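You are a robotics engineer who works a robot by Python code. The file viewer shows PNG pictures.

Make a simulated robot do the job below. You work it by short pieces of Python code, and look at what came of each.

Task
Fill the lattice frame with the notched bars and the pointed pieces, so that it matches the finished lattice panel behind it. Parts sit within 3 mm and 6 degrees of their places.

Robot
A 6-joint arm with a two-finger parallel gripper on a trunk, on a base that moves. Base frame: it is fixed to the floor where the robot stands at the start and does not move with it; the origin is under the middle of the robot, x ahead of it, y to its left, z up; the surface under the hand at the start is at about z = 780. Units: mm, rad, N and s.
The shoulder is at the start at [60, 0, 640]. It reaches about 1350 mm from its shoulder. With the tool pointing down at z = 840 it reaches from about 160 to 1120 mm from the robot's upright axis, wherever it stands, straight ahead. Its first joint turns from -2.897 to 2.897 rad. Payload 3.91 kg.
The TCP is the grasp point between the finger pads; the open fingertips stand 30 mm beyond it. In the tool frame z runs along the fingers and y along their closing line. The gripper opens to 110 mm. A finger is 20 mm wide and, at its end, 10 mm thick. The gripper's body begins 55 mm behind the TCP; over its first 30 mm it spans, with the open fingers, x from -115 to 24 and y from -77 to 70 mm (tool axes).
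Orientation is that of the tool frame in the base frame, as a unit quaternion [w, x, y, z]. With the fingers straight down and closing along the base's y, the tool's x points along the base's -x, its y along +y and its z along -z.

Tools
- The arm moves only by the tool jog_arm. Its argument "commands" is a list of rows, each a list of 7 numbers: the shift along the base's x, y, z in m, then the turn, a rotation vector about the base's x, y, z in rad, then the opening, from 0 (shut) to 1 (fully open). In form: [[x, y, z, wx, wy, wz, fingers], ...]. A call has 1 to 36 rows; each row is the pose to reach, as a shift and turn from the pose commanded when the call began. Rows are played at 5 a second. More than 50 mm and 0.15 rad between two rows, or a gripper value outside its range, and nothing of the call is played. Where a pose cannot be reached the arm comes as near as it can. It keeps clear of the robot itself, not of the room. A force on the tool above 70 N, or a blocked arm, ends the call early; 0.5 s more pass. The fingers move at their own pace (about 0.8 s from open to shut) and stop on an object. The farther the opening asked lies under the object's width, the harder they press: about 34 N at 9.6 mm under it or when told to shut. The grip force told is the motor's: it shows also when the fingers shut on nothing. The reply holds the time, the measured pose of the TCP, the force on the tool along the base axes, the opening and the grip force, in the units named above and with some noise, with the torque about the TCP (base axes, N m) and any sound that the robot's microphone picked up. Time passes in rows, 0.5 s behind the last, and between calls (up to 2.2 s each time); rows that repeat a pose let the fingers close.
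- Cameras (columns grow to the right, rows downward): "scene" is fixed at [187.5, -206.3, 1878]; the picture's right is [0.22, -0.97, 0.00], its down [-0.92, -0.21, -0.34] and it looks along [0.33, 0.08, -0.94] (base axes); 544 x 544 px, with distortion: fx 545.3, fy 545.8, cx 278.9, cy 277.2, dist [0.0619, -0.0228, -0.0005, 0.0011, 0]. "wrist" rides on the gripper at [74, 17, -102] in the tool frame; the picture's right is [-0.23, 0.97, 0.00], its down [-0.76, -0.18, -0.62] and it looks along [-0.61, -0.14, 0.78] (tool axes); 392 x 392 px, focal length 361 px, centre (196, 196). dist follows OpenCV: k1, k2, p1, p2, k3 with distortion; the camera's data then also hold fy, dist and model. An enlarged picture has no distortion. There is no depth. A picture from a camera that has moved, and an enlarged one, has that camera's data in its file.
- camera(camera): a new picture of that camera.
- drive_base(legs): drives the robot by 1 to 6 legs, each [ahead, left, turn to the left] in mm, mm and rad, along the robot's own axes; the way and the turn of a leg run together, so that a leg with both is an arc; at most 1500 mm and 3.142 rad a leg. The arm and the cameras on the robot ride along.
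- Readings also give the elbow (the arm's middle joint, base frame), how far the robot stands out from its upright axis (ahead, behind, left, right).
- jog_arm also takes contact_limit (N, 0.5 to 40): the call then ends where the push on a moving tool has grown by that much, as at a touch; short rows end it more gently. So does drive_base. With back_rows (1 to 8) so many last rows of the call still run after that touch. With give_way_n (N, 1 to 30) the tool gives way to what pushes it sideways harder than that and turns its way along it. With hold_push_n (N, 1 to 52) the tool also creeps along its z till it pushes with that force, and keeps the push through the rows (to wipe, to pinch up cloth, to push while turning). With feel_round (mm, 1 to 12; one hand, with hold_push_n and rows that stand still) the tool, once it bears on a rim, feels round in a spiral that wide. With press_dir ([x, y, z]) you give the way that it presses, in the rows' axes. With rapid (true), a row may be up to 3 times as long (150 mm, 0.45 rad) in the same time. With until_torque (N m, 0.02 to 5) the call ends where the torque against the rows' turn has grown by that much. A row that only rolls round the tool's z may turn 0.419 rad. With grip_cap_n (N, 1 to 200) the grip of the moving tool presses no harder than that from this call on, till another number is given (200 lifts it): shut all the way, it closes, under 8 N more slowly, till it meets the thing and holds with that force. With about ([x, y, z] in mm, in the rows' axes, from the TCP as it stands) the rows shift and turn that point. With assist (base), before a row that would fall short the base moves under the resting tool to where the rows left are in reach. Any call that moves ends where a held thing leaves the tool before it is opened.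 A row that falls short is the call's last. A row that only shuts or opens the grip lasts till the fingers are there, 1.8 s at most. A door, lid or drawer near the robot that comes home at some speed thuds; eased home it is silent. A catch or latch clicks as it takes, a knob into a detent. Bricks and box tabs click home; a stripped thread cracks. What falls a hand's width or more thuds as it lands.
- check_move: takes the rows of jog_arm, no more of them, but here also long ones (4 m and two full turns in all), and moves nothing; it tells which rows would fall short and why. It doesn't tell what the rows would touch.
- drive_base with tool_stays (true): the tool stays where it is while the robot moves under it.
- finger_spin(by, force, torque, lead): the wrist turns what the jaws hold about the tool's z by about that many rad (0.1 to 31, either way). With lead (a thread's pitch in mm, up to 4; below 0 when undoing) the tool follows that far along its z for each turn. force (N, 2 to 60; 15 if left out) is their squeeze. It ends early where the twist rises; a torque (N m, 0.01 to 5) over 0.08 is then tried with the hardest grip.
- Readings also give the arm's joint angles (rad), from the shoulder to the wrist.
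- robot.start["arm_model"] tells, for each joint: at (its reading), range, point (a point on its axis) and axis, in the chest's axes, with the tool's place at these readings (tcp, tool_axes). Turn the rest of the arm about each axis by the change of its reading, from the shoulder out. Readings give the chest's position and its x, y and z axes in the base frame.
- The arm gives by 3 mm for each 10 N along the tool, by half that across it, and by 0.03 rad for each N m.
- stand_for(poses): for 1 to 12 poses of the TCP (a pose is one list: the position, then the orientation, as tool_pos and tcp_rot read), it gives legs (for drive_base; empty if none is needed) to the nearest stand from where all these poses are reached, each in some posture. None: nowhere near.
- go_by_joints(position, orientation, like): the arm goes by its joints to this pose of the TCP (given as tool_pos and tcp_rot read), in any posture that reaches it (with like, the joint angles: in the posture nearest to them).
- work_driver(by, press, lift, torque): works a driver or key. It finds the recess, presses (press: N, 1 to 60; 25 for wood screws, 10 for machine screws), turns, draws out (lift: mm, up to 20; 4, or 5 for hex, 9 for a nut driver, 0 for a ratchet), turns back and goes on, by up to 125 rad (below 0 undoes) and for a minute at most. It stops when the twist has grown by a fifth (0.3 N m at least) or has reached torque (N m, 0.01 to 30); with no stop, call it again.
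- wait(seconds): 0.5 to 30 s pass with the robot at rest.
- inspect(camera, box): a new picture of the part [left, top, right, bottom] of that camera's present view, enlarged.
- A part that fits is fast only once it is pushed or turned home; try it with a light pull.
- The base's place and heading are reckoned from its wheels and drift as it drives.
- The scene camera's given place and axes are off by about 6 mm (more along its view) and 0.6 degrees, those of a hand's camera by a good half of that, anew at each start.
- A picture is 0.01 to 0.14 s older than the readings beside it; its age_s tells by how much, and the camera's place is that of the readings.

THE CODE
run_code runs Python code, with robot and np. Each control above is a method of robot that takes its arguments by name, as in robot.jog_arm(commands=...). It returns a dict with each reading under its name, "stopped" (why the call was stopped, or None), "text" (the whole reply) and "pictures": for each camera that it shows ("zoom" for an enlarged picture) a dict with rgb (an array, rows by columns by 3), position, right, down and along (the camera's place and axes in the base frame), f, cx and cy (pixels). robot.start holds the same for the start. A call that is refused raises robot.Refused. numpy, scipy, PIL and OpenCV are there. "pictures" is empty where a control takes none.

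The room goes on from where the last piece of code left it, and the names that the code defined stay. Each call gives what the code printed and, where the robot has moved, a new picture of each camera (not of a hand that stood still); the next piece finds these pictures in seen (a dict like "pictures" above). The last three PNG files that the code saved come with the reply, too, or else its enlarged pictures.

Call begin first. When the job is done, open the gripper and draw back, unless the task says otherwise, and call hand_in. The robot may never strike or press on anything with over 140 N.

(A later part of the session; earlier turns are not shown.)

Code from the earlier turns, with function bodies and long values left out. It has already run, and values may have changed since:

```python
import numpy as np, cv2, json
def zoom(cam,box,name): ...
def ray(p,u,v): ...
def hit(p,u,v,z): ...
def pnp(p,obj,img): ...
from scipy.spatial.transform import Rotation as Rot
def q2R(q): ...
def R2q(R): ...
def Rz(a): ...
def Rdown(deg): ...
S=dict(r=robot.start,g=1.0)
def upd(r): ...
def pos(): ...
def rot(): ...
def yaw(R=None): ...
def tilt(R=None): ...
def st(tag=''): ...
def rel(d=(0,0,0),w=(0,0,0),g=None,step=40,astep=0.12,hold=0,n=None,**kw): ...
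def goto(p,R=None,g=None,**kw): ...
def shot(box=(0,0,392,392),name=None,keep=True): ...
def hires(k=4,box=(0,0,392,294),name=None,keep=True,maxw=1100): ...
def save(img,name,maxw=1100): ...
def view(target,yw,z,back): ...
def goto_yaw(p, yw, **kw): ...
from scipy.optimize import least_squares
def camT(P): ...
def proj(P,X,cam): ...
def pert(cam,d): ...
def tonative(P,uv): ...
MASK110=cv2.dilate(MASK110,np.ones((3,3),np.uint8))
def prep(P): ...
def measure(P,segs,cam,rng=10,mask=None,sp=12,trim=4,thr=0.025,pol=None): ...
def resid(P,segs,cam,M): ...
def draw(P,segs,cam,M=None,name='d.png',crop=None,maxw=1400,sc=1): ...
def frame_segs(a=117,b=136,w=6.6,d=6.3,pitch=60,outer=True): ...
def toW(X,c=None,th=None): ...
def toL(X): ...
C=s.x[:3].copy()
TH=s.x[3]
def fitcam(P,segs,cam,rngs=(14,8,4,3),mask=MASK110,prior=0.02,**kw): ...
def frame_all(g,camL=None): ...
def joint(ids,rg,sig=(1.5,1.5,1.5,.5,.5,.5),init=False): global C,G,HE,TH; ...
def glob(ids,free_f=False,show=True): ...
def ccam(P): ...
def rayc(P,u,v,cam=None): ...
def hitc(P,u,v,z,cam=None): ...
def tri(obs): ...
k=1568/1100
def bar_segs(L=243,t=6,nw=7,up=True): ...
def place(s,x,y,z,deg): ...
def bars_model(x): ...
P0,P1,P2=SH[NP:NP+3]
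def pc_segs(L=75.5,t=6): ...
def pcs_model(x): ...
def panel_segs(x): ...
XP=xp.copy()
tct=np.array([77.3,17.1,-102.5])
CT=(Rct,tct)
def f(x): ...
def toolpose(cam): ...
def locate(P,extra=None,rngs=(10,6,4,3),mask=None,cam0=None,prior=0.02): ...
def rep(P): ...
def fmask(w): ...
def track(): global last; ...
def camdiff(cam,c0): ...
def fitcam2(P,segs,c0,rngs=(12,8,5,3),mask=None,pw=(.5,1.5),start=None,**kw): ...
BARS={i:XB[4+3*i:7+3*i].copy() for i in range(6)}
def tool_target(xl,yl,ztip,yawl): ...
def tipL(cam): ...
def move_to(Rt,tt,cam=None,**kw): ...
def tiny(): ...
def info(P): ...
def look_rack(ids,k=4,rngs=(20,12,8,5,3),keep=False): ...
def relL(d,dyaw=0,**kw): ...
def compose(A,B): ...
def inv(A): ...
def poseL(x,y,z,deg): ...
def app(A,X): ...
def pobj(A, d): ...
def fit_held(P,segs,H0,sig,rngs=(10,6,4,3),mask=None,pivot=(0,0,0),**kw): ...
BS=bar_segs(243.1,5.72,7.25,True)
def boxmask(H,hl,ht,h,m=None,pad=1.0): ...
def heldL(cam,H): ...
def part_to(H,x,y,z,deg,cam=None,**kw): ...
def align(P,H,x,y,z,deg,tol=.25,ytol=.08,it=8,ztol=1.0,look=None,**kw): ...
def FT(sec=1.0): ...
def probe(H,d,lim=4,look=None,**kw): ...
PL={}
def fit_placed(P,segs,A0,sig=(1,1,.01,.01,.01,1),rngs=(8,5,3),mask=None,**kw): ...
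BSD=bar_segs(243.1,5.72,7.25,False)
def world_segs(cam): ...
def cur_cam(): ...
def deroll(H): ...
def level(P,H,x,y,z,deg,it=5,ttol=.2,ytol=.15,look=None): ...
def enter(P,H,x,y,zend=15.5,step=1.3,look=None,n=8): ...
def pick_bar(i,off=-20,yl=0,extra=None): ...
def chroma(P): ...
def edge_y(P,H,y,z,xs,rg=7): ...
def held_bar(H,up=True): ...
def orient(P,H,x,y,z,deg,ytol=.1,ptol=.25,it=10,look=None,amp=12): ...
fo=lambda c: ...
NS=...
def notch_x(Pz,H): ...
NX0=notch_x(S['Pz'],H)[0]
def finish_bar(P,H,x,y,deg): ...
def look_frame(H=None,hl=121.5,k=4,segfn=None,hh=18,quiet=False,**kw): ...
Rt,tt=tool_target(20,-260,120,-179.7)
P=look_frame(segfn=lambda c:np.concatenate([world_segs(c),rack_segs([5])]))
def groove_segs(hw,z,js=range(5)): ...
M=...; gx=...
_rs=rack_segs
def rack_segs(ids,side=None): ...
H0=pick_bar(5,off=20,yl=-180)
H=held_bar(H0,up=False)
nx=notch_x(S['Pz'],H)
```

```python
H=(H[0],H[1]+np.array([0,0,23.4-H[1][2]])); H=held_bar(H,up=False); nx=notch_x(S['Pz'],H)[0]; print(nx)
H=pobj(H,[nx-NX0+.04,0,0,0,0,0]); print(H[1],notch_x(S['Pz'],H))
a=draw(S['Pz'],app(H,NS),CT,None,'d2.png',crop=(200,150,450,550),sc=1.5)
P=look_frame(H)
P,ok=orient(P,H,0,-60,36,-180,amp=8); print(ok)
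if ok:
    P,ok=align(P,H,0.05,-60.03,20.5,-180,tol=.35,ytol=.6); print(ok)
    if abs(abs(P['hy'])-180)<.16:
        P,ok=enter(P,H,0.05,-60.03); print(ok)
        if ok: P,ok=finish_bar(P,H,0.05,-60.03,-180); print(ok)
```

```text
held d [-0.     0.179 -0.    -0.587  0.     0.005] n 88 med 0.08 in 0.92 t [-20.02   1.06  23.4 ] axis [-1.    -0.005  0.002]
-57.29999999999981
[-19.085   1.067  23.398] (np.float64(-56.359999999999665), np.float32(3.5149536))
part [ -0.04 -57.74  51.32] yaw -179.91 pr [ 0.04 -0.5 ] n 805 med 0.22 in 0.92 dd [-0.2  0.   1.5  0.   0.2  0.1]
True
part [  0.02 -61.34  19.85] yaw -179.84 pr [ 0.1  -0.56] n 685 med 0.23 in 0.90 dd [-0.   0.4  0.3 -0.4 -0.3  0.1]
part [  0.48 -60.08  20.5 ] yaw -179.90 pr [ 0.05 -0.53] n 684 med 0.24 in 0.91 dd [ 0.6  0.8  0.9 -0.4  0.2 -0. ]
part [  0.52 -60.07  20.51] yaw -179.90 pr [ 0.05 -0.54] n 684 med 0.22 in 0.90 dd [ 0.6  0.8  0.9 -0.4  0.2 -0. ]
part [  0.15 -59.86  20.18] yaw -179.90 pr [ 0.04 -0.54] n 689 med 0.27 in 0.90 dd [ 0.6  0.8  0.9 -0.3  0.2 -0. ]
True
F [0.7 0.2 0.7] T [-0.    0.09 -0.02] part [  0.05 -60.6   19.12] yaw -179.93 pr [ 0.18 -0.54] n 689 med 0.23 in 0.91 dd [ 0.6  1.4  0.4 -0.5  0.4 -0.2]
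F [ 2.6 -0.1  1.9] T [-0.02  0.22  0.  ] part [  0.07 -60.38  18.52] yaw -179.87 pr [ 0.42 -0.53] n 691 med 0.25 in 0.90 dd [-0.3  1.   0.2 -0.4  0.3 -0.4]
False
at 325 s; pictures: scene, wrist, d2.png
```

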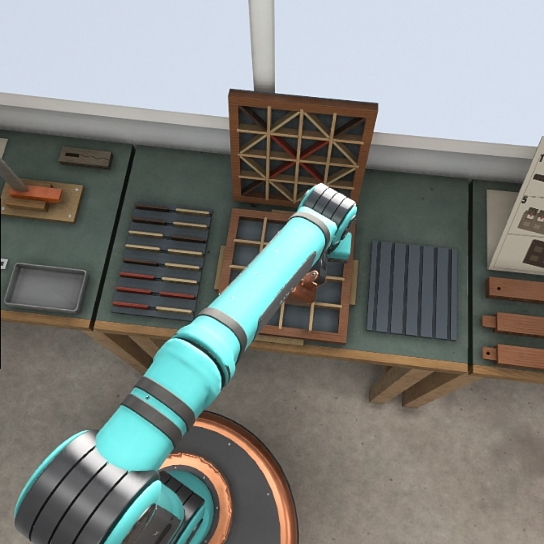

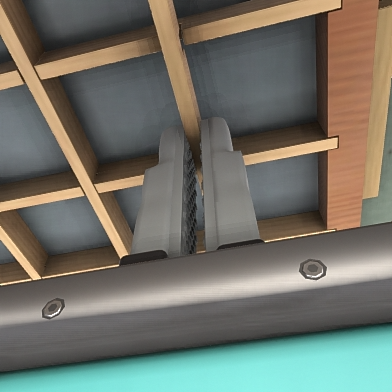

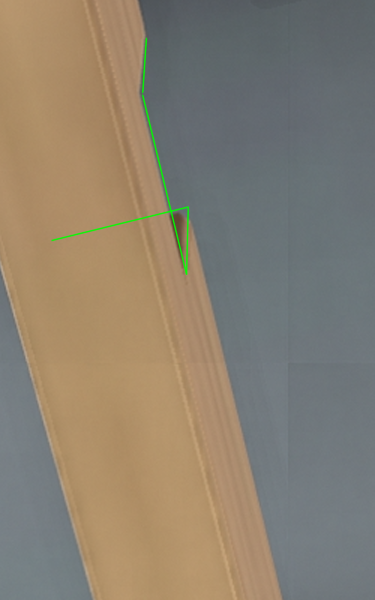

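```python
relL((0,0,4),hold=2); print(FT())
H=(H[0],H[1]+np.array([0,0,25.8-H[1][2]])); H=pobj(H,[.67,0,0,0,0,0]); H=held_bar(H,up=False); nx=notch_x(S['Pz'],H)[0]; print(nx)
H=pobj(H,[nx-NX0+.04,0,0,0,0,0]); print(H[1],notch_x(S['Pz'],H))
a=draw(S['Pz'],app(H,NS),CT,None,'d2.png',crop=(200,150,450,550),sc=1.5)
P=look_frame(H)
```

```text
(array([-0.054,  0.166, -0.26 ]), array([ 0.018, -0.022,  0.   ]))
held d [-0.    -0.368 -0.    -0.098  0.    -0.017] n 88 med 0.05 in 0.92 t [-19.75   0.69  25.8 ] axis [-1.    -0.006  0.002]
-56.37999999999967
[-19.733   0.689  25.801] (np.float64(-56.359999999999665), np.float32(2.5739594))
part [ -0.37 -60.49  19.31] yaw -179.90 pr [ 0.01 -0.06] n 737 med 0.27 in 0.91 dd [ 0.3  1.   0.7  0.2  0.2 -0.2]
at 326 s; pictures: scene, wrist, d2.png
```

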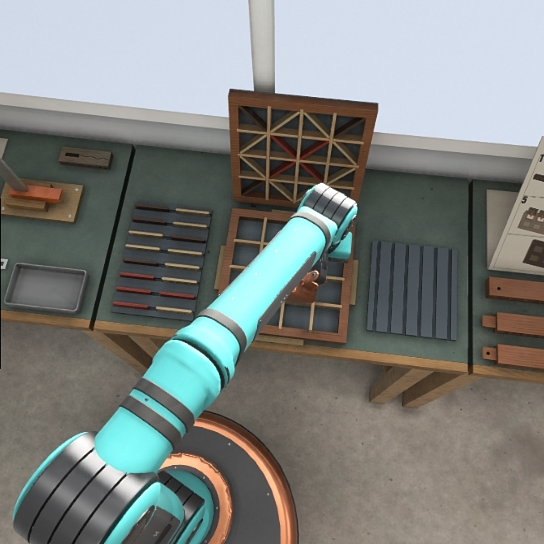

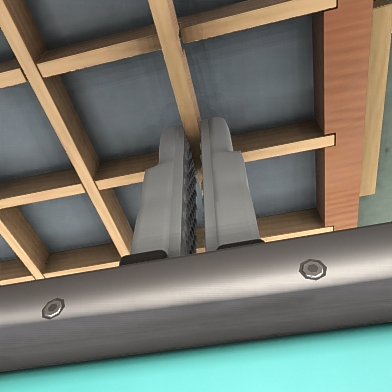

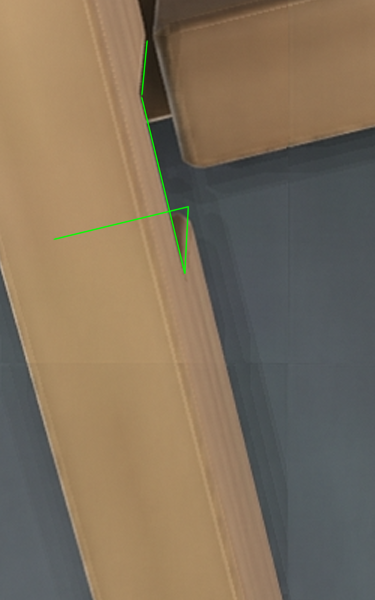

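```python
P,ok=align(P,H,0.1,-60.03,20.3,-180,tol=.35,ytol=.6); print(ok)
if abs(abs(P['hy'])-180)<.16:
    P,ok=enter(P,H,0.1,-60.03); print(ok)
    if ok: P,ok=finish_bar(P,H,0.05,-60.03,-180); print(ok)
tiny()
```

```text
part [  0.29 -60.2   20.  ] yaw -179.90 pr [ 0.   -0.05] n 739 med 0.26 in 0.91 dd [-0.5  0.4  0.6 -0.   0.2 -0.1]
True
F [-0.1  0.1 -0.1] T [-0.01  0.    0.02] part [ -0.07 -60.    18.68] yaw -179.89 pr [ 0.05 -0.05] n 687 med 0.24 in 0.91 dd [-0.3  0.7  1.4 -0.3  0.4  0.3]
F [-0.1 -0.1  0. ] T [0.   0.02 0.01] part [  0.55 -59.68  17.34] yaw -179.89 pr [ 0.07 -0.04] n 690 med 0.23 in 0.90 dd [ 0.6  0.5  0.4 -0.1 -0.2  0.1]
F [ 0.1 -0.5 -0.1] T [-0.01  0.   -0.02] part [  0.17 -59.57  15.98] yaw -179.95 pr [ 0.07 -0.03] n 689 med 0.24 in 0.91 dd [-1.2 -0.   0.5 -0.1  0.1 -0.3]
F [ 0.2 -0.6 -0. ] T [ 0.01 -0.01 -0.06] part [ -0.18 -59.52  14.68] yaw -179.97 pr [ 0.02 -0.02] n 687 med 0.23 in 0.91 dd [-0.  -0.7 -0.6 -0.3  0.2  0.1]
True
stop False F [ 1.2 -0.1 -0.1] T [-0.   -0.01 -0.01] part [ -0.45 -60.    12.05] yaw -179.88 pr [ 0.04 -0.04] n 679 med 0.23 in 0.90 dd [-0.1 -0.3 -0.3  0.1 -0.   0.1]
F [ 0.1 -0.   0.2] T [-0.01  0.02 -0.04] part [ -0.26 -60.17  10.35] yaw -179.91 pr [ 0.06 -0.05] n 674 med 0.24 in 0.90 dd [-0.6 -1.   0.6  0.2  0.   0.2]
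F [-0.   0.2 -0. ] T [ 0.01 -0.01  0.01] part [  0.38 -59.85   9.02] yaw -179.89 pr [ 0.06 -0.05] n 684 med 0.24 in 0.90 dd [-0.4  0.5  0.3 -0.1  0.4 -0.3]
F [0.1 0.9 0.2] T [ 0.02  0.05 -0.02] part [  0.19 -60.36   7.81] yaw -179.97 pr [ 0.09 -0.1 ] n 680 med 0.24 in 0.90 dd [ 0.6  1.  -0.1 -0.1  0.  -0.3]
F [ 0.3 -0.9  0. ] T [-0.05 -0.07 -0.07] part [ -0.31 -59.53   6.54] yaw -179.97 pr [ 0.03 -0.  ] n 676 med 0.24 in 0.89 dd [ 0.7 -0.6 -0.4 -0.5  0.3 -0.1]
stop False F [ 0.1 -0.  -0.1] T [-0.   -0.02  0.03] part [ -0.02 -59.98   0.66] yaw -179.93 pr [ 0.12 -0.05] n 652 med 0.32 in 0.81 dd [-0.3 -0.9  0.1 -0.4  0.4  0.1]
part [ -0.21 -60.31   0.47] yaw 179.99 pr [ 0.14 -0.06] n 641 med 0.31 in 0.80 dd [-0.1 -0.3  0.8 -0.2  0.3 -0.1]
part [  0.36 -60.16   0.11] yaw -179.94 pr [ 0.15 -0.01] n 642 med 0.31 in 0.79 dd [-0.  -0.3  0.6 -0.3  0.3 -0.1]
part [ -0.01 -59.98  -0.16] yaw -179.93 pr [ 0.11 -0.01] n 643 med 0.36 in 0.79 dd [ 0.2  0.4  0.9 -0.6  0.5  0.1]
True (array([0.05 , 0.196, 0.11 ]), array([-0.003, -0.03 , -0.06 ]))
True
at 347 s; pictures: scene, wrist, t.png
```

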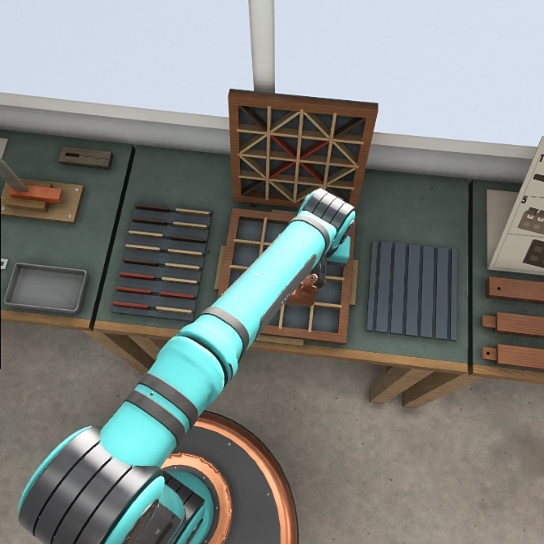

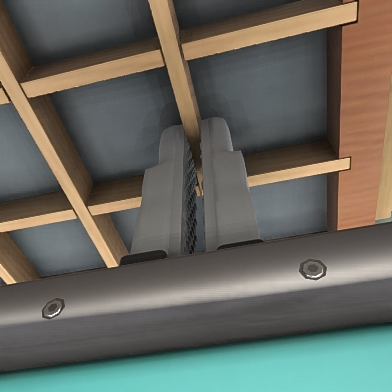

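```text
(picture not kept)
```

```python
rel(g=16/110,hold=3); st()
rel((0,0,25),contact_limit=6); relL((0,0,110),hold=1)
PL[5]=np.array([0,-60,0,0.])
SV=[]
for (x,y,z,yl) in((0,95,170,-90),(-95,10,170,0),(-10,-95,170,90)):
    Rt,tt=tool_target(x,y,z,yl); move_to(Rt,tt,g=1,hold=2); SV.append(look_frame(segfn=fo))
def survey(SV,segs,A0,sig=(1,1,2,.01,1,1),rngs=(6,4,3)):
    d=np.zeros(6)
    for rg in rngs:
        Ms=[measure(P,app(pobj(A0,d),segs),P['cam'],rg,fmask(P['w'])) for P in SV]; sc=max(.5,rg/5)
        def f(d):
            r=np.concatenate([resid(P,app(pobj(A0,d),segs),P['cam'],M) for P,M in zip(SV,Ms) if len(M)]); return np.r_[np.sign(r)*sc*np.sqrt(np.log1p((r/sc)**2)),d/np.array(sig)]
        s=least_squares(f,d,max_nfev=25); d=s.x
    A=pobj(A0,d); Rl=Rz(-np.radians(TH))@A[0]
    return np.r_[toL(A[1]),np.degrees(np.arctan2(Rl[1,0],Rl[0,0]))],np.degrees(Rl[2,0]),sum(map(len,Ms)),np.median(abs(s.fun))
for i in range(6):
    o=survey(SV,BS if i<3 else BSD,poseL(*PL[i])); print(i,o); PL[i]=o[0]
draw(SV[1],world_segs(SV[1]['cam']),SV[1]['cam'],None,'d1.png',maxw=1100);
```

```text
t 347.9 p [ 605.4 -199.9  822.8] yaw -173.93 tilt [ 0.006 -0.114] F [0.4, -0.1, 0.5] T [0.0, -0.02, 0.0] w 16.0 gf 0.1 stop None
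tip [ -0.26  92.42 169.64] yaw -90.285 tilt [-0.18 -0.13] n 529 med 0.12 in 0.89 dd [-1.5  0.8  0.8  0.2  0.1 -0.3]
tip [-96.38   8.49 169.46] yaw 0.508 tilt [-0.53  0.4 ] n 556 med 0.12 in 0.91 dd [ 0.3 -0.7  1.1  0.5  0.4 -0. ]
tip [ -9.94 -92.56 169.26] yaw 89.645 tilt [-0.1   0.19] n 530 med 0.09 in 0.91 dd [-0.1  0.2  0.1  0.2  0.2 -0.7]
0 (array([-60.06 ,  -0.048,   0.109,  90.071]), np.float64(-0.00043646867556097025), 410, np.float64(0.08529078811230248))
1 (array([ 0.04 ,  0.039,  0.047, 90.014]), np.float64(0.021903822077809953), 380, np.float64(0.13508497587230894))
2 (array([60.003, -0.041, -0.086, 90.118]), np.float64(-0.009476002205209853), 369, np.float64(0.09193048195009886))
3 (array([-0.099, 59.692,  0.028,  0.004]), np.float64(0.007947772886253276), 447, np.float64(0.1321762723455789))
4 (array([-0.255, -0.214,  0.02 , -0.055]), np.float64(0.0028531471028769304), 434, np.float64(0.0811383077055734))
5 (array([  0.095, -60.094,   0.022,   0.117]), np.float64(-0.003740114097773528), 442, np.float64(0.09656787793916907))
at 361 s; pictures: scene, wrist, d1.png
```

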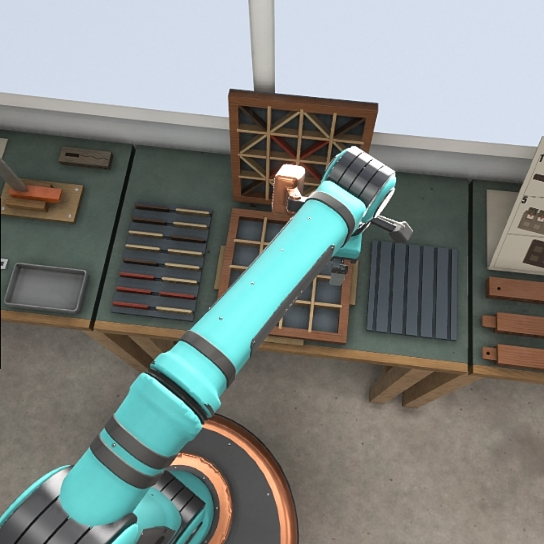

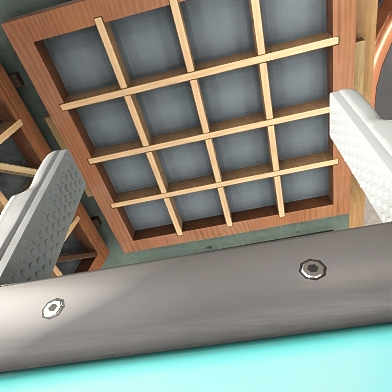

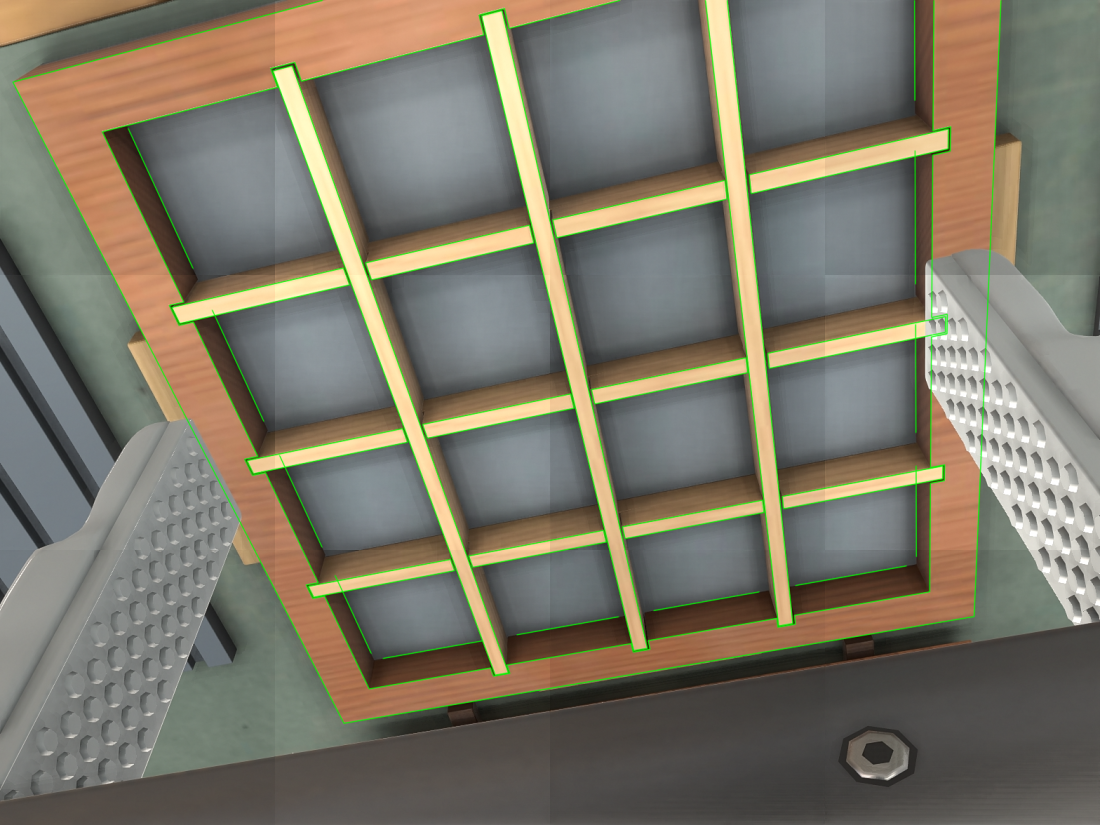

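```python
TV=[]
for (x,y,z,yl) in((-60,215,70,90),(60,215,70,90),(50,265,70,0),(60,315,70,-90),(-60,315,70,-90)):
    if yl==0: x=-60
    Rt,tt=tool_target(x,y,z+30*(yl==0),yl)
    if not TV: 
        R1,t1=tool_target(-60,150,150,90); move_to(R1,t1)
    move_to(Rt,tt,g=1,hold=2); TV.append(hires(4,keep=False))
PCS={(i,j):XP[3:].reshape(8,2,3)[i,j].copy() for i in range(8) for j in range(2)}
draw(TV[0],pcs_model(XP),ccam(TV[0]),None,'d1.png',maxw=1100);draw(TV[3],pcs_model(XP),ccam(TV[3]),None,'d2.png',maxw=1100);
```

```text
at 374 s; pictures: scene, wrist, d1.png, d2.png
```

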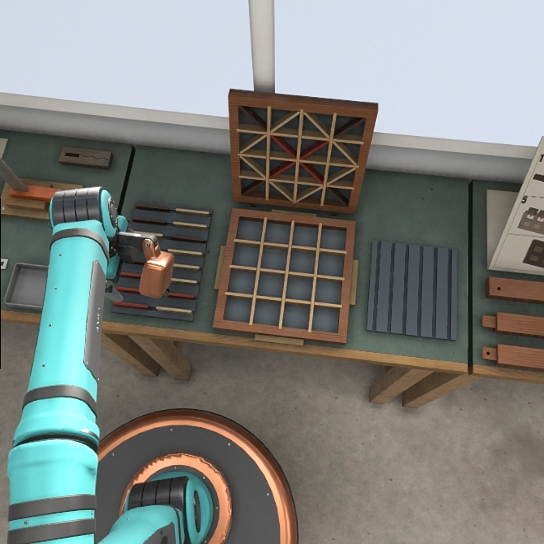

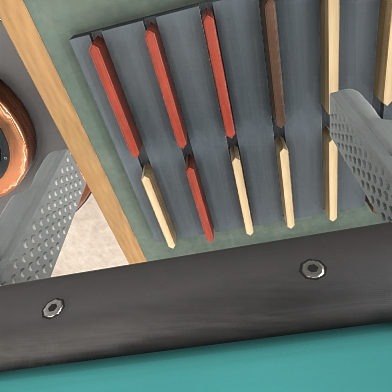

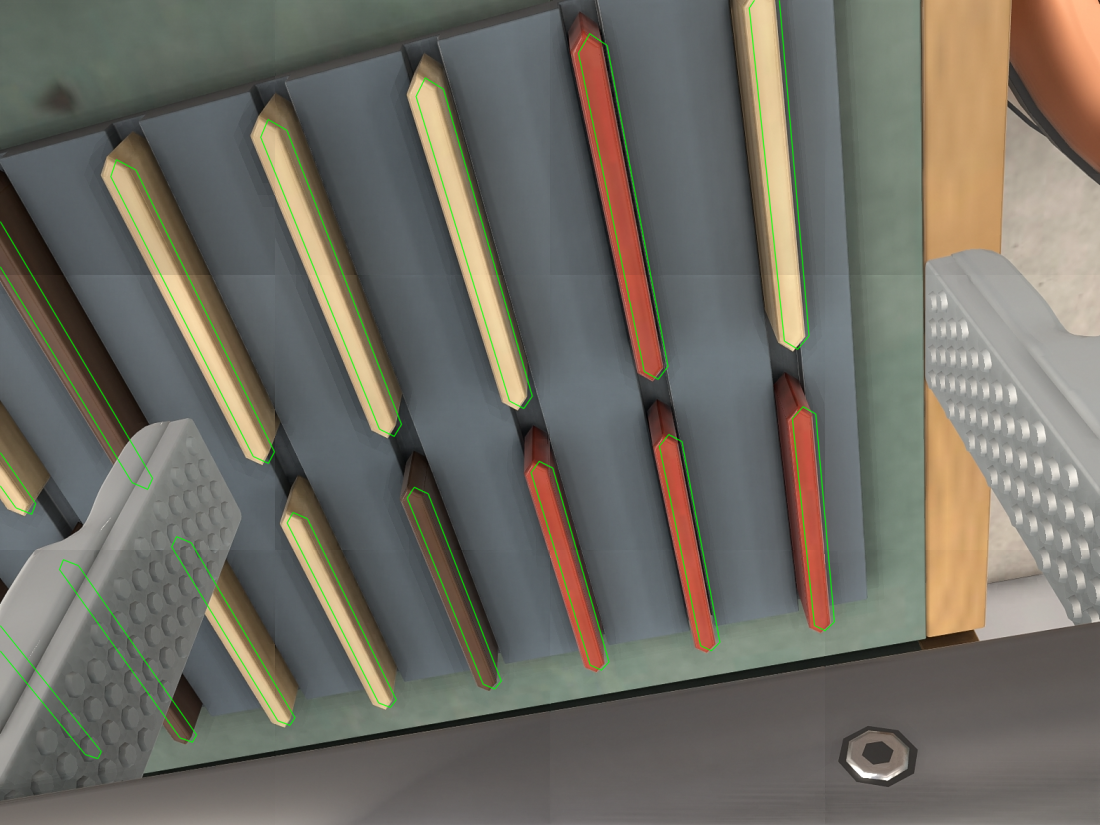

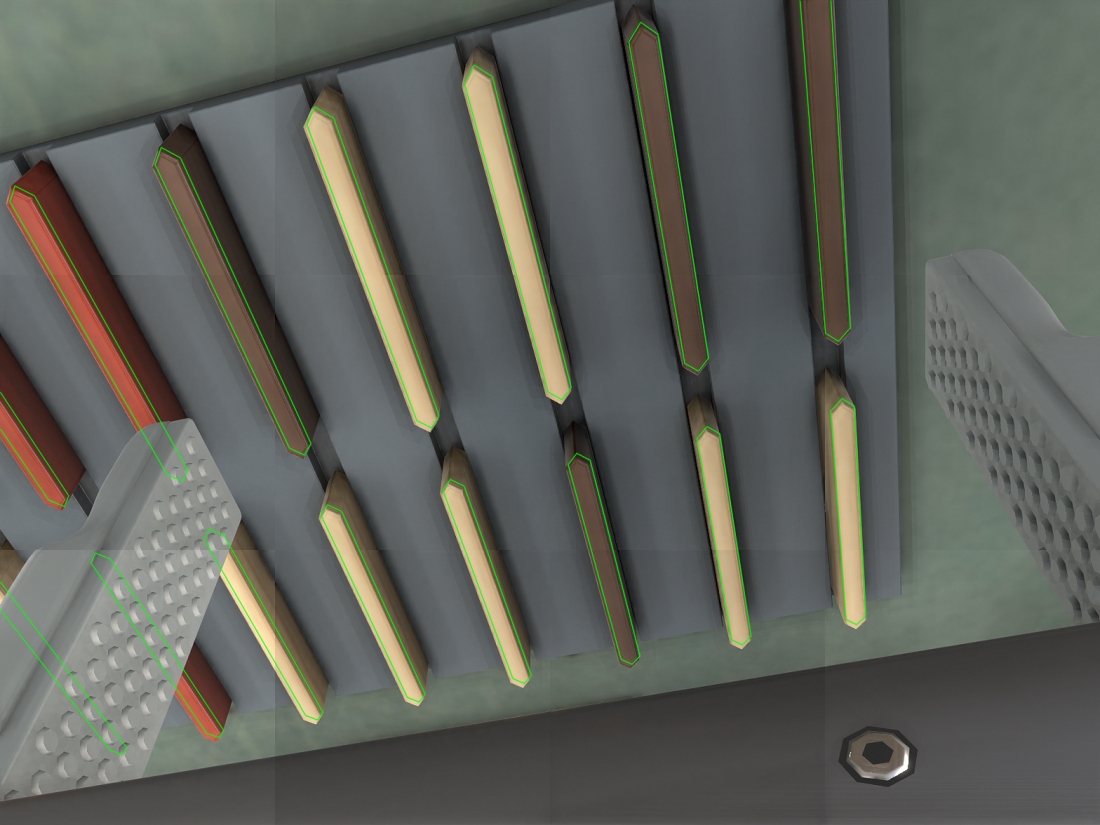

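```python
def hexv(L,t):
    h=L/2; return np.array([(-h,0),(-h+t/2,-t/2),(h-t/2,-t/2),(h,0),(h-t/2,t/2),(-h+t/2,t/2)],float)
FAR=np.array([[0,0,5000.],[1,0,5000.]])
def front(cl,L=75.4,t=6):
    v=hexv(L,t); e=np.roll(v,-1,0)-v; n=np.c_[e[:,1],-e[:,0]]
    return ((cl[:2]-v)*n).sum(1)>0
def sil(fr,L,t,zb,bottom=False):
    v=hexv(L,t); s=[]
    for i in range(6):
        a,b=v[i],v[(i+1)%6]
        if not fr[i]: s.append([(*a,0),(*b,0)])
        elif bottom: s.append([(*a,zb),(*b,zb)])
        else: s.append(FAR)
        s.append([(*a,-.3),(*a,zb+.5)] if fr[i]!=fr[i-1] else FAR)
    return np.array(s,float)
KEYS=[(i,j) for i in range(8) for j in range(2)]
def pcs_sil(x,FR):
    L,t,z=x[:3]
    return np.concatenate([toW(place(sil(FR[n],L,t,-9),x[3+3*n],x[4+3*n],z,x[5+3*n])) for n in range(16)])
def tray_segs(g,full=True):
    x0,pitch,hw,z,y0,y1,ang,m=g
    s=[]
    for i in range(8):
        for sg in(-1,1):
            for ya,yb in((y0,y0+7),(y0+7,259),(259,271),(271,y1-7),(y1-7,y1)):
                s.append([(x0+pitch*i+sg*hw,ya-265,z),(x0+pitch*i+sg*hw,yb-265,z)])
    xs=[x0-m]+[x0+pitch*i+sg*hw for i in range(8) for sg in(-1,1)]+[x0+7*pitch+m]
    for i in range(9):
        for y in(y0,y1): s.append([(xs[2*i],y-265,z),(xs[2*i+1],y-265,z)])
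    for x in(xs[0],xs[-1]): s.append([(x,y0-265,z),(x,y1-265,z)])
    return toW(place(np.array(s,float),0,265,0,ang))
xq=XP.copy(); xq[:3]=(75.5,6,-2.3)
AV=TV+[P0,P1,P2]; QV=[chroma(P) for P in AV]; nv=len(AV); ds=np.zeros(6*nv)
FRS=[[front(Rz(-np.radians(xq[5+3*n]))@(toL(ccam(P)[1])-np.r_[xq[3+3*n:5+3*n],0])) for n in range(16)] for P in AV]
from scipy.sparse import lil_matrix
for rg in (14,9,6,4):
    Ms=[measure(Q,pcs_sil(xq,FRS[j]),pert(ccam(Q),ds[6*j:6*j+6]),rg,MASK110,trim=3,sp=20,thr=.008) for j,Q in enumerate(QV)]
    x0=xq.copy(); sc=max(.5,rg/5)
    def f(x):
        r=np.concatenate([resid(Q,pcs_sil(x[:51],FRS[j]),pert(ccam(Q),x[51+6*j:57+6*j]),Ms[j]) for j,Q in enumerate(QV)])
        return np.r_[np.sign(r)*sc*np.sqrt(np.log1p((r/sc)**2)),x[51:]/np.tile([.7,.7,.7,.3,.3,.3],nv),(x[:51]-x0)*.1]
    s=least_squares(f,np.r_[xq,ds],max_nfev=6); xq=s.x[:51]; ds=s.x[51:]
print(xq[:3]);print(xq[3:].reshape(8,6));print(ds.reshape(nv,6).round(1),np.median(abs(s.fun)))
for j,P in enumerate(AV): P['cam']=pert(ccam(P),ds[6*j:6*j+6])
print(toL(hitc(TV[0],403*k,45*k,C[2]-14.8,TV[0]['cam'])),toL(hitc(TV[0],437*k,38*k,C[2]-14.8,TV[0]['cam'])),toL(hitc(TV[0],865*k,598*k,C[2]-14.8,TV[0]['cam'])),toL(hitc(TV[3],900*k,594*k,C[2]-14.8,TV[3]['cam'])))
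draw(TV[0],pcs_sil(xq,FRS[0]),TV[0]['cam'],Ms[0],'d1.png',crop=(330,0,1000,650),sc=1.6);
```

```text
[75.466  5.854 -1.035]
[[-108.066  219.944   90.081 -108.126  310.144   90.099]
 [ -75.943  219.979   90.069  -76.023  310.193   90.087]
 [ -43.865  220.01    90.083  -43.935  310.21    90.086]
 [ -11.786  220.043   90.059  -11.838  310.277   90.046]
 [  20.286  220.061   90.042   20.232  310.296   90.047]
 [  52.371  220.065   90.108   52.308  310.323   90.075]
 [  84.467  220.109   90.081   84.32   310.295   90.084]
 [ 116.566  220.158   90.054  116.453  310.356   90.087]]
[[ 0.9 -0.1  1.  -0.2  0.1 -0.1]
 [-0.8  0.2 -0.3  0.2 -0.1  0.4]
 [-0.1 -0.3 -0.2 -0.   0.1  0.2]
 [-0.1  0.   1.   0.2  0.3 -0.1]
 [-0.7 -0.7 -0.8  0.   0.1 -0.1]
 [-0.6  0.8  0.5 -0.   0.  -0.1]
 [ 0.3  1.3  0.   0.  -0.2  0.4]
 [-0.9 -0.  -0.3 -0.1  0.  -0.3]] 0.11723113157484058
[-40.653 179.354 -14.8  ] [-47.573 179.725 -14.8  ] [-123.707  350.897  -14.8  ] [132.487 179.52  -14.8  ]
at 374 s; pictures: d1.png
```

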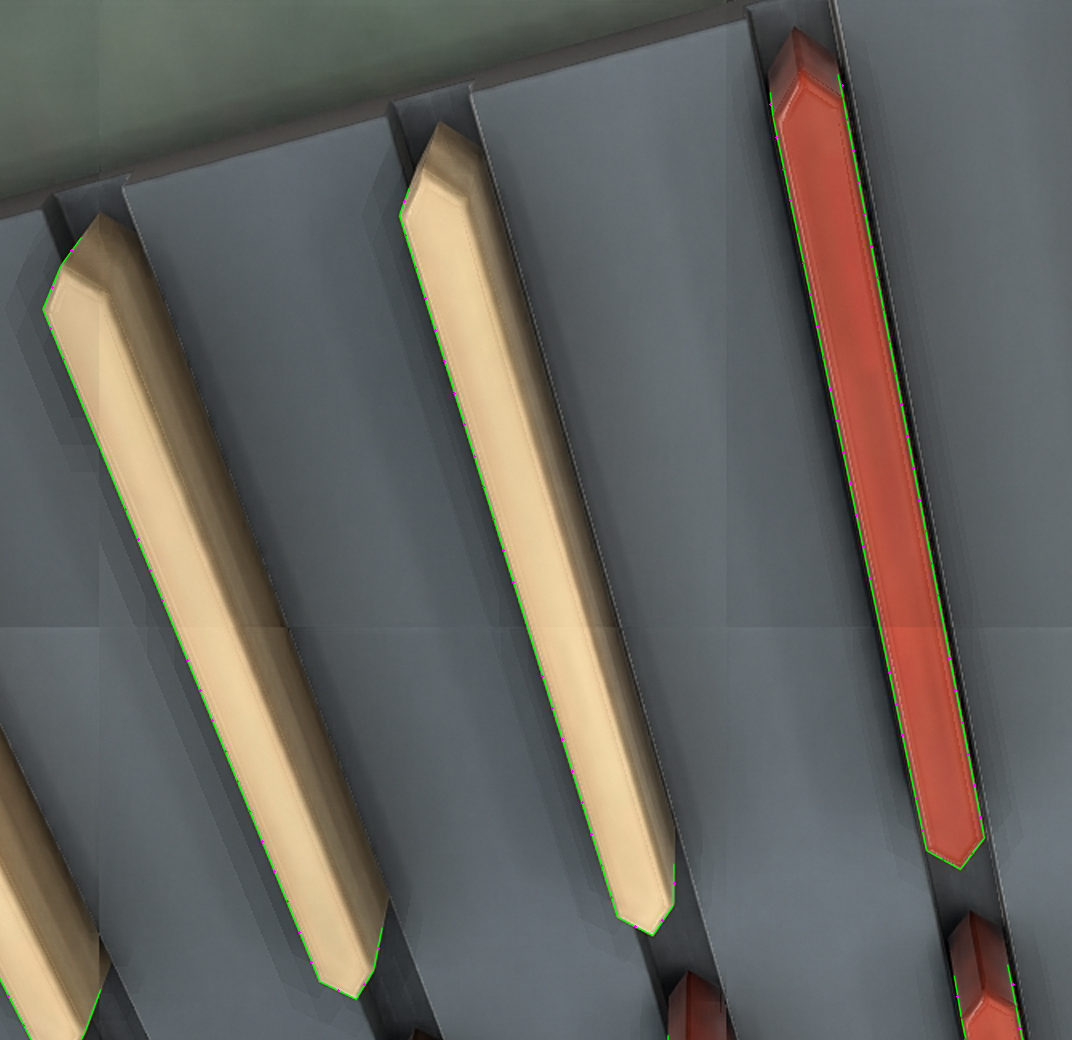

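```python
def gridx(u):
    L,t,z,x0,y0,ang=u; Rr=Rz(np.radians(ang))
    return np.r_[L,t,z,np.ravel([[*(Rr@np.array([32*i-112,90*j-45,0]))[:2]+np.array([x0,y0]),90+ang] for i,j in KEYS])]
u=np.array([75.3,5.85,-.7,4.2,265.15,.07]); tg=np.array([-107.8,32,3.6,-14.8,179.6,350.7,.07,16.])
for rg in (10,6,4,3):
    Ms=[measure(Q,pcs_sil(gridx(u),FRS[j]),pert(ccam(Q),ds[6*j:6*j+6]),rg,MASK110,trim=3,sp=20,thr=.008) for j,Q in enumerate(QV)]
    Mt=[]
    for j,P in enumerate(AV[:5]):
        M=measure(P,tray_segs(tg),pert(ccam(P),ds[6*j:6*j+6]),rg,MASK110,trim=3,sp=20)
        Mt.append(M[(M[:,0]>=80)|(M[:,0]%5%2==0)])
    sc=max(.5,rg/5)
    def f(x):
        cams=[pert(ccam(Q),x[14+6*j:20+6*j]) for j,Q in enumerate(QV)]; gq=gridx(x[:6]); ts=tray_segs(x[6:14])
        r=np.concatenate([resid(Q,pcs_sil(gq,FRS[j]),cams[j],Ms[j]) for j,Q in enumerate(QV)]+[resid(P,ts,cams[j],Mt[j]) for j,P in enumerate(AV[:5])])
        return np.r_[np.sign(r)*sc*np.sqrt(np.log1p((r/sc)**2)),x[14:]/np.tile([.7,.7,.7,.3,.3,.3],nv)]
    s=least_squares(f,np.r_[u,tg,ds],max_nfev=8); u=s.x[:6]; tg=s.x[6:14]; ds=s.x[14:]
print(u,tg,np.median(abs(s.fun))); print(ds.reshape(nv,6).round(1))
for j,P in enumerate(AV): P['cam']=pert(ccam(P),ds[6*j:6*j+6])
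print([np.median(abs(resid(P,tray_segs(tg),P['cam'],Mt[j]))).round(2) for j,P in enumerate(AV[:5])])
draw(TV[3],tray_segs(tg),TV[3]['cam'],Mt[3],'d1.png',crop=(330,0,1330,700),sc=1.2);
```

```text
[ 75.253   5.833  -0.346   4.167 265.165   0.052] [-107.828   32.       3.744  -12.819  180.292  350.038    0.047   15.874] 0.13709180852140984
[[ 1.   0.2  1.1 -0.2  0.  -0.1]
 [-0.5  0.6 -0.2  0.3 -0.2  0.4]
 [-0.1 -0.1 -0.1 -0.1  0.2  0.3]
 [-0.2  0.4  1.1  0.2  0.3 -0.1]
 [-0.7 -0.6 -0.8 -0.1  0.2 -0. ]
 [-0.6  1.1  0.8 -0.   0.1 -0. ]
 [ 0.3  1.4  0.4 -0.1 -0.2  0.4]
 [-0.8 -0.  -0.  -0.2  0.  -0.3]]
[np.float64(0.08), np.float64(0.15), np.float64(0.14), np.float64(0.18), np.float64(0.11)]
at 374 s; pictures: d1.png
```

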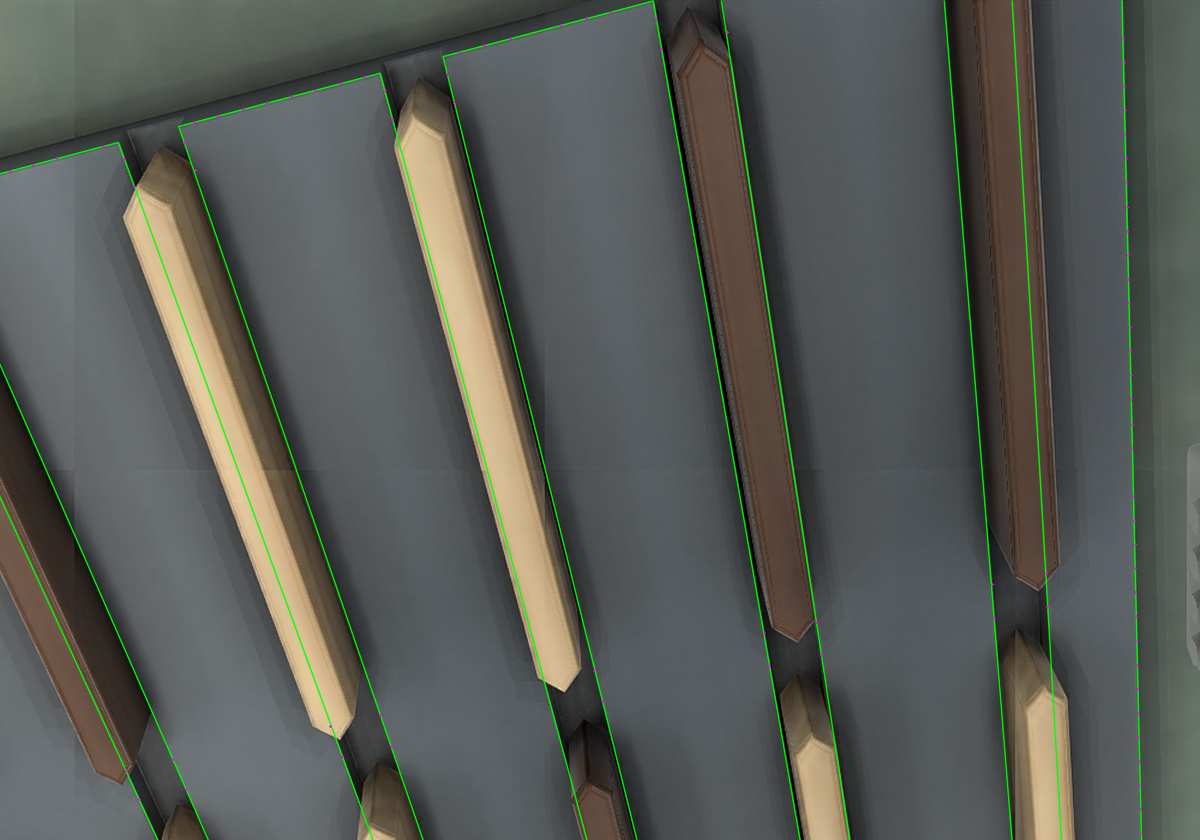

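```python
GX=gridx(u); PCS={key:GX[3+3*n:6+3*n].copy() for n,key in enumerate(KEYS)}; PL_,PT,PZ=u[:3]; TG=tg.copy()
LEFT=set(KEYS); TS=tray_segs(TG)
def look_tray(skip=None,c0=None,pw=(1.5,4),quiet=False):
    P=hires(4,keep=False); Q=chroma(P); prep(P); m=fmask(P['w']); c0=ccam(P) if c0 is None else c0
    cl=toL(c0[1]); ps=[]
    for key in LEFT:
        if key==skip: continue
        p=PCS[key]; fr=front(Rz(-np.radians(p[2]))@(cl-np.r_[p[:2],0]))
        ps.append(toW(place(sil(fr,PL_,PT,-9),p[0],p[1],PZ,p[2])))
    ps=np.concatenate(ps+[FAR[None]])
    keep=[n for n in range(len(TS)) if n>=80 or n%5%2==0 or ((n//10,(n%5)//2) not in LEFT)]
    ts=TS[keep]; W=np.repeat(pw,3); best=None
    for tr,rngs in enumerate(((24,16,10,6,4),(40,28,18,10,6,4),(14,8,4))):
        d=np.zeros(6)
        for rg in rngs:
            cam=pert(c0,d); M1=measure(Q,ps,cam,rg,m,trim=3,sp=16,thr=.008); M2=measure(P,ts,cam,min(rg,16),m,trim=3,sp=24); sc=max(.5,rg/5)
            M2[:,0]+=len(ps); M=np.concatenate([M1,M2]); segs=np.concatenate([ps,ts])
            def f(d):
                r=resid(P,segs,pert(c0,d),M); return np.r_[np.sign(r)*sc*np.sqrt(np.log1p((r/sc)**2)),W*d]
            d=least_squares(f,d,max_nfev=20).x
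        r=resid(P,segs,pert(c0,d),M); scv=np.sum(abs(r)<.9)
        if best is None or scv>best[0]*1.03: best=(scv,d,M,r)
        elif np.linalg.norm(d-best[1])<.4: break
    _,d,M,r=best; P.update(cam=pert(c0,d),M=M,res=r,dd=d,segs=segs)
    if not quiet: info(P)
    return P
def pick_piece(key,yl,off=0.,depth=-9.,quiet=True):
    p=PCS[key]; deg=p[2]-90+yl      # piece axis heading (local), tool yaw = deg+0.3
    ax=np.array([np.cos(np.radians(deg)),np.sin(np.radians(deg))]); g=p[:2]+off*ax
    Rt,tt=tool_target(*g,60,deg+.3); move_to(Rt,tt,g=18/110,hold=1)
    Rt,tt=tool_target(*g,12,deg+.3); move_to(Rt,tt,hold=2)
    P=look_tray(quiet=quiet); assert np.mean(abs(P['res'])<.8)>.6 and abs(P['dd']).max()<5,(P['dd'])
    for _ in range(3):
        q,yw,tl=tipL(P['cam']); ey=(deg+.3-yw+180)%360-180
        if abs(ey)<.5 and abs(tl).max()<.42: break
        Rt,tt=tool_target(*g,8,deg+.3); R,t=toolpose(P['cam']); rel(tt-t,Rot.from_matrix(Rt@R.T).as_rotvec()*.75,hold=2); P=look_tray(quiet=quiet)
    q=tipL(P['cam'])[0]; assert np.linalg.norm(q[:2]-g)<4,q
    r=relL(np.r_[g,depth]-q,contact_limit=5,hold=2); assert not r['stopped'],r['stopped']
    P=look_tray(quiet=quiet)
    for _ in range(4):
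        q=tipL(P['cam'])[0]; e=np.r_[g,depth]-q
        if abs(e[0])<.5 and abs(e[1])<1.5 and abs(e[2])<1.1: break
        relL(e*.8,hold=2); P=look_tray(quiet=quiet)
    info(P)
    rel(g=0,hold=5); w=S['r']['gripper_width']; assert 3.5<w<6.5,w
    Pb=look_tray(skip=key,c0=P['cam'],pw=(1,8)); S['Pb']=Pb
    H0=compose(inv(toolpose(Pb['cam'])),poseL(p[0],p[1],PZ,deg))
    r=rel((0,0,10),contact_limit=8); assert not r['stopped'],r['stopped']
    LEFT.discard(key)
    rel((0,0,50),hold=2); print('w',S['r']['gripper_width'],'H0',H0[1].round(2),H0[0][:,0].round(4))
    return deroll(H0)
Rt,tt=tool_target(-60,260,110,0); move_to(Rt,tt); Rt,tt=tool_target(-76,220,90,90); move_to(Rt,tt)
H0=pick_piece((1,0),90,quiet=False)
Pz=hires(6,box=(130,20,260,150),keep=False)
fr=front(app(inv(H0),tct)); print(fr)
a=draw(Pz,app(H0,sil(fr,PL_,PT,-17.3,True)),CT,None,None,crop=(120,50,520,700),sc=1.6); b_=draw(Pz,app(H0,NS[:0]),CT,None,None,crop=(120,50,520,700),sc=1.6); save(np.hstack([a,b_]),'d1.png',1300)
```

```text
tip [-76.62 221.43  12.52] yaw 90.419 tilt [-0.06  0.08] n 243 med 0.17 in 0.98 dd [-0.3 -0.6  0.6  0.2 -0.  -0.1]
tip [-75.45 220.04  -8.95] yaw 90.411 tilt [-0.13  0.12] n 233 med 0.20 in 0.95 dd [-0.8 -0.2  0.8 -0.  -0.5  0.1]
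tip [-75.45 220.04  -8.95] yaw 90.411 tilt [-0.13  0.12] n 233 med 0.20 in 0.95 dd [-0.8 -0.2  0.8 -0.  -0.5  0.1]
tip [-75.56 219.98  -9.01] yaw 90.409 tilt [-0.15  0.11] n 213 med 0.19 in 0.96 dd [ 0.  -0.1  0.   0.1  0.1  0.1]
w 4.7 H0 [ 0.56  1.05 24.33] [-1.    -0.006  0.002]
[ True False False False  True  True]
at 387 s; pictures: scene, wrist, d1.png
```

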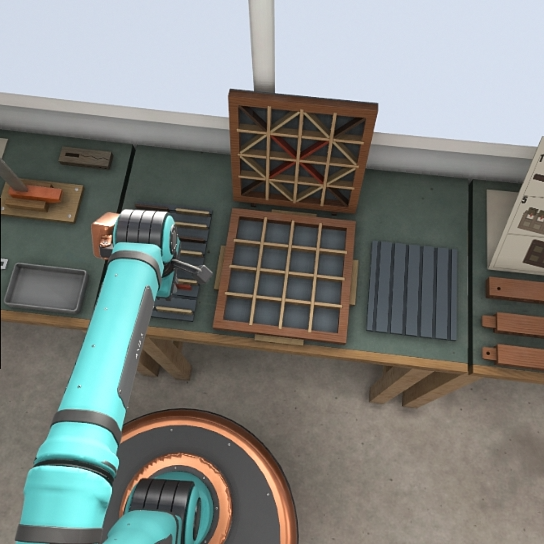

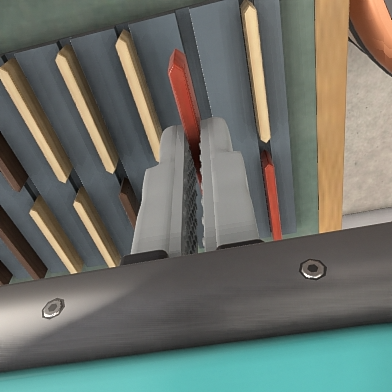

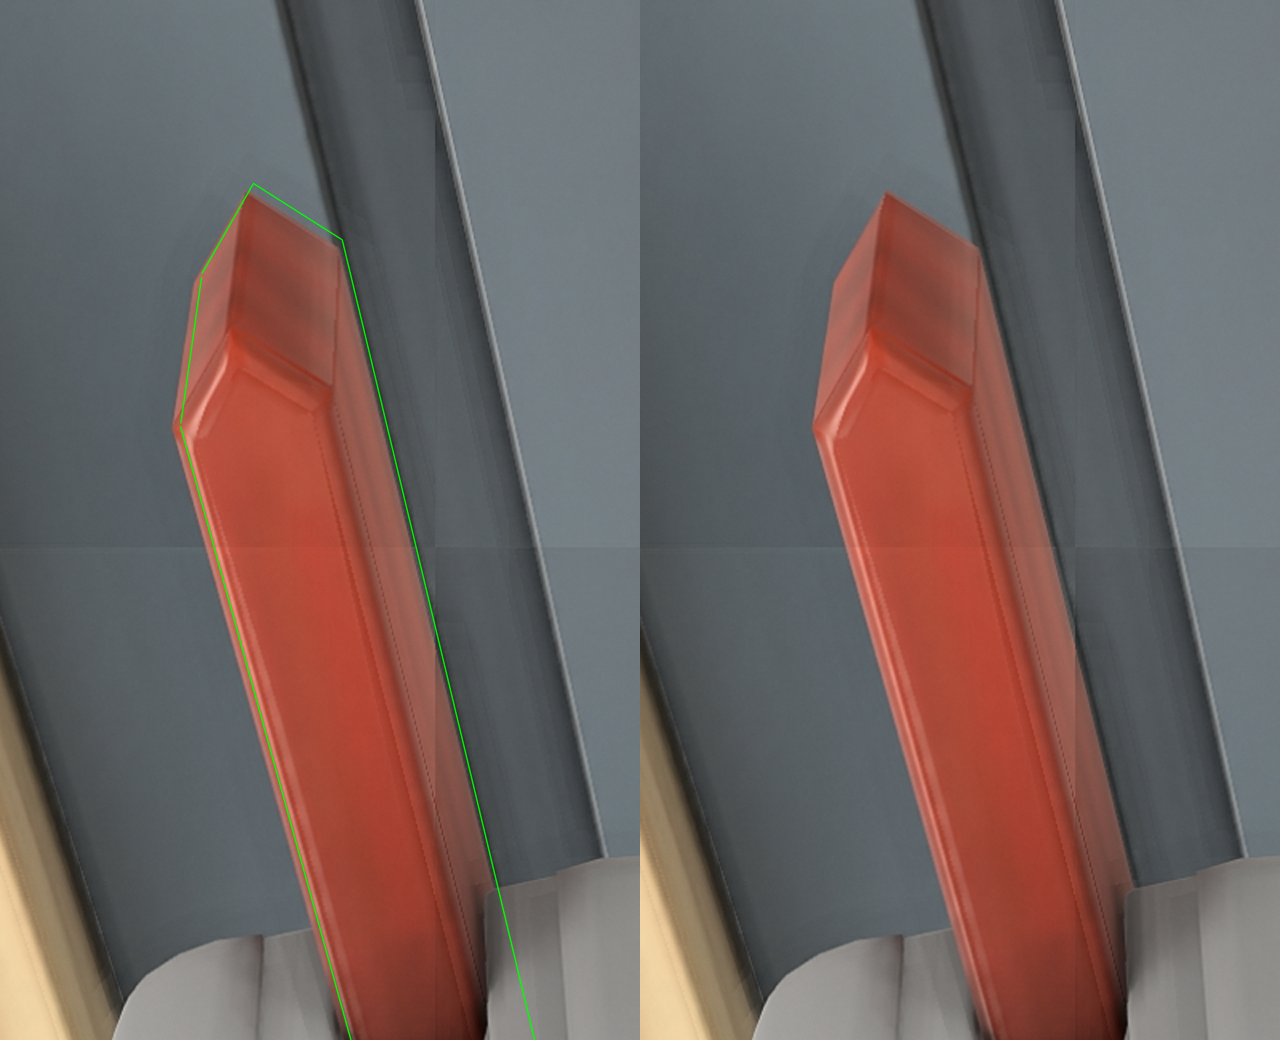

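```python
Q=chroma(Pz); x=np.array([0,-.25,0,0,-16.3,5.95])
def hm(x,H0): return pobj(H0,[x[0],x[1],0,x[3],0,x[2]]),sil(fr,PL_,x[5],x[4],True)
for rg in (10,6,4):
    Hh,sg=hm(x,H0); M=measure(Q,app(Hh,sg),CT,rg,fmask(4.7),thr=.01)
    def f(x):
        Hh,sg=hm(x,H0); return np.r_[resid(Q,app(Hh,sg),CT,M),x[3]*10]
    s=least_squares(f,x,loss='cauchy',f_scale=.6); x=s.x
print(x,np.median(abs(s.fun)),hm(x,H0)[0])
ZB=x[4]; PTH=x[5]; Hx=hm(x,H0)[0]
print([(int(n),resid(Q,app(Hx,hm(x,H0)[1]),CT,M)[M[:,0]==n].round(1)) for n in np.unique(M[:,0])])
```

```text
[ -0.102  -0.183   0.045   0.003 -16.278   6.005] 0.0194523792169079 (array([[-1.   , -0.005, -0.002],
       [-0.005,  1.   , -0.   ],
       [ 0.002, -0.   , -1.   ]]), array([ 0.667,  0.873, 24.333]))
[(0, array([-0.3,  0.1,  0. , -0. ])), (2, array([-0. , -0.1, -0. , -0. , -0. ,  0. , -0. ,  0. ,  0. ,  0. ,  0. , -0. ,  0. ,  0. , -0. , -0. ,  0. ,  0. ,  0. ,  0.1,  0. ])), (3, array([-0. , -0.1, -0. , -0. ,  0.1, -0. ])), (8, array([ 0.1,  0. ,  0. , -0. ,  0.1,  0. , -0.1, -0. , -0. ,  0. , -0. ,  0. , -0. ,  0. ,  0. , -0. , -0. , -0. , -0. ,  0. ,  0. ,  0. ,  0. , -0.1])), (10, array([ 0.1,  0.1, -0. , -0.1, -0.1]))]
at 387 s; pictures: none, as the robot has not moved
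```

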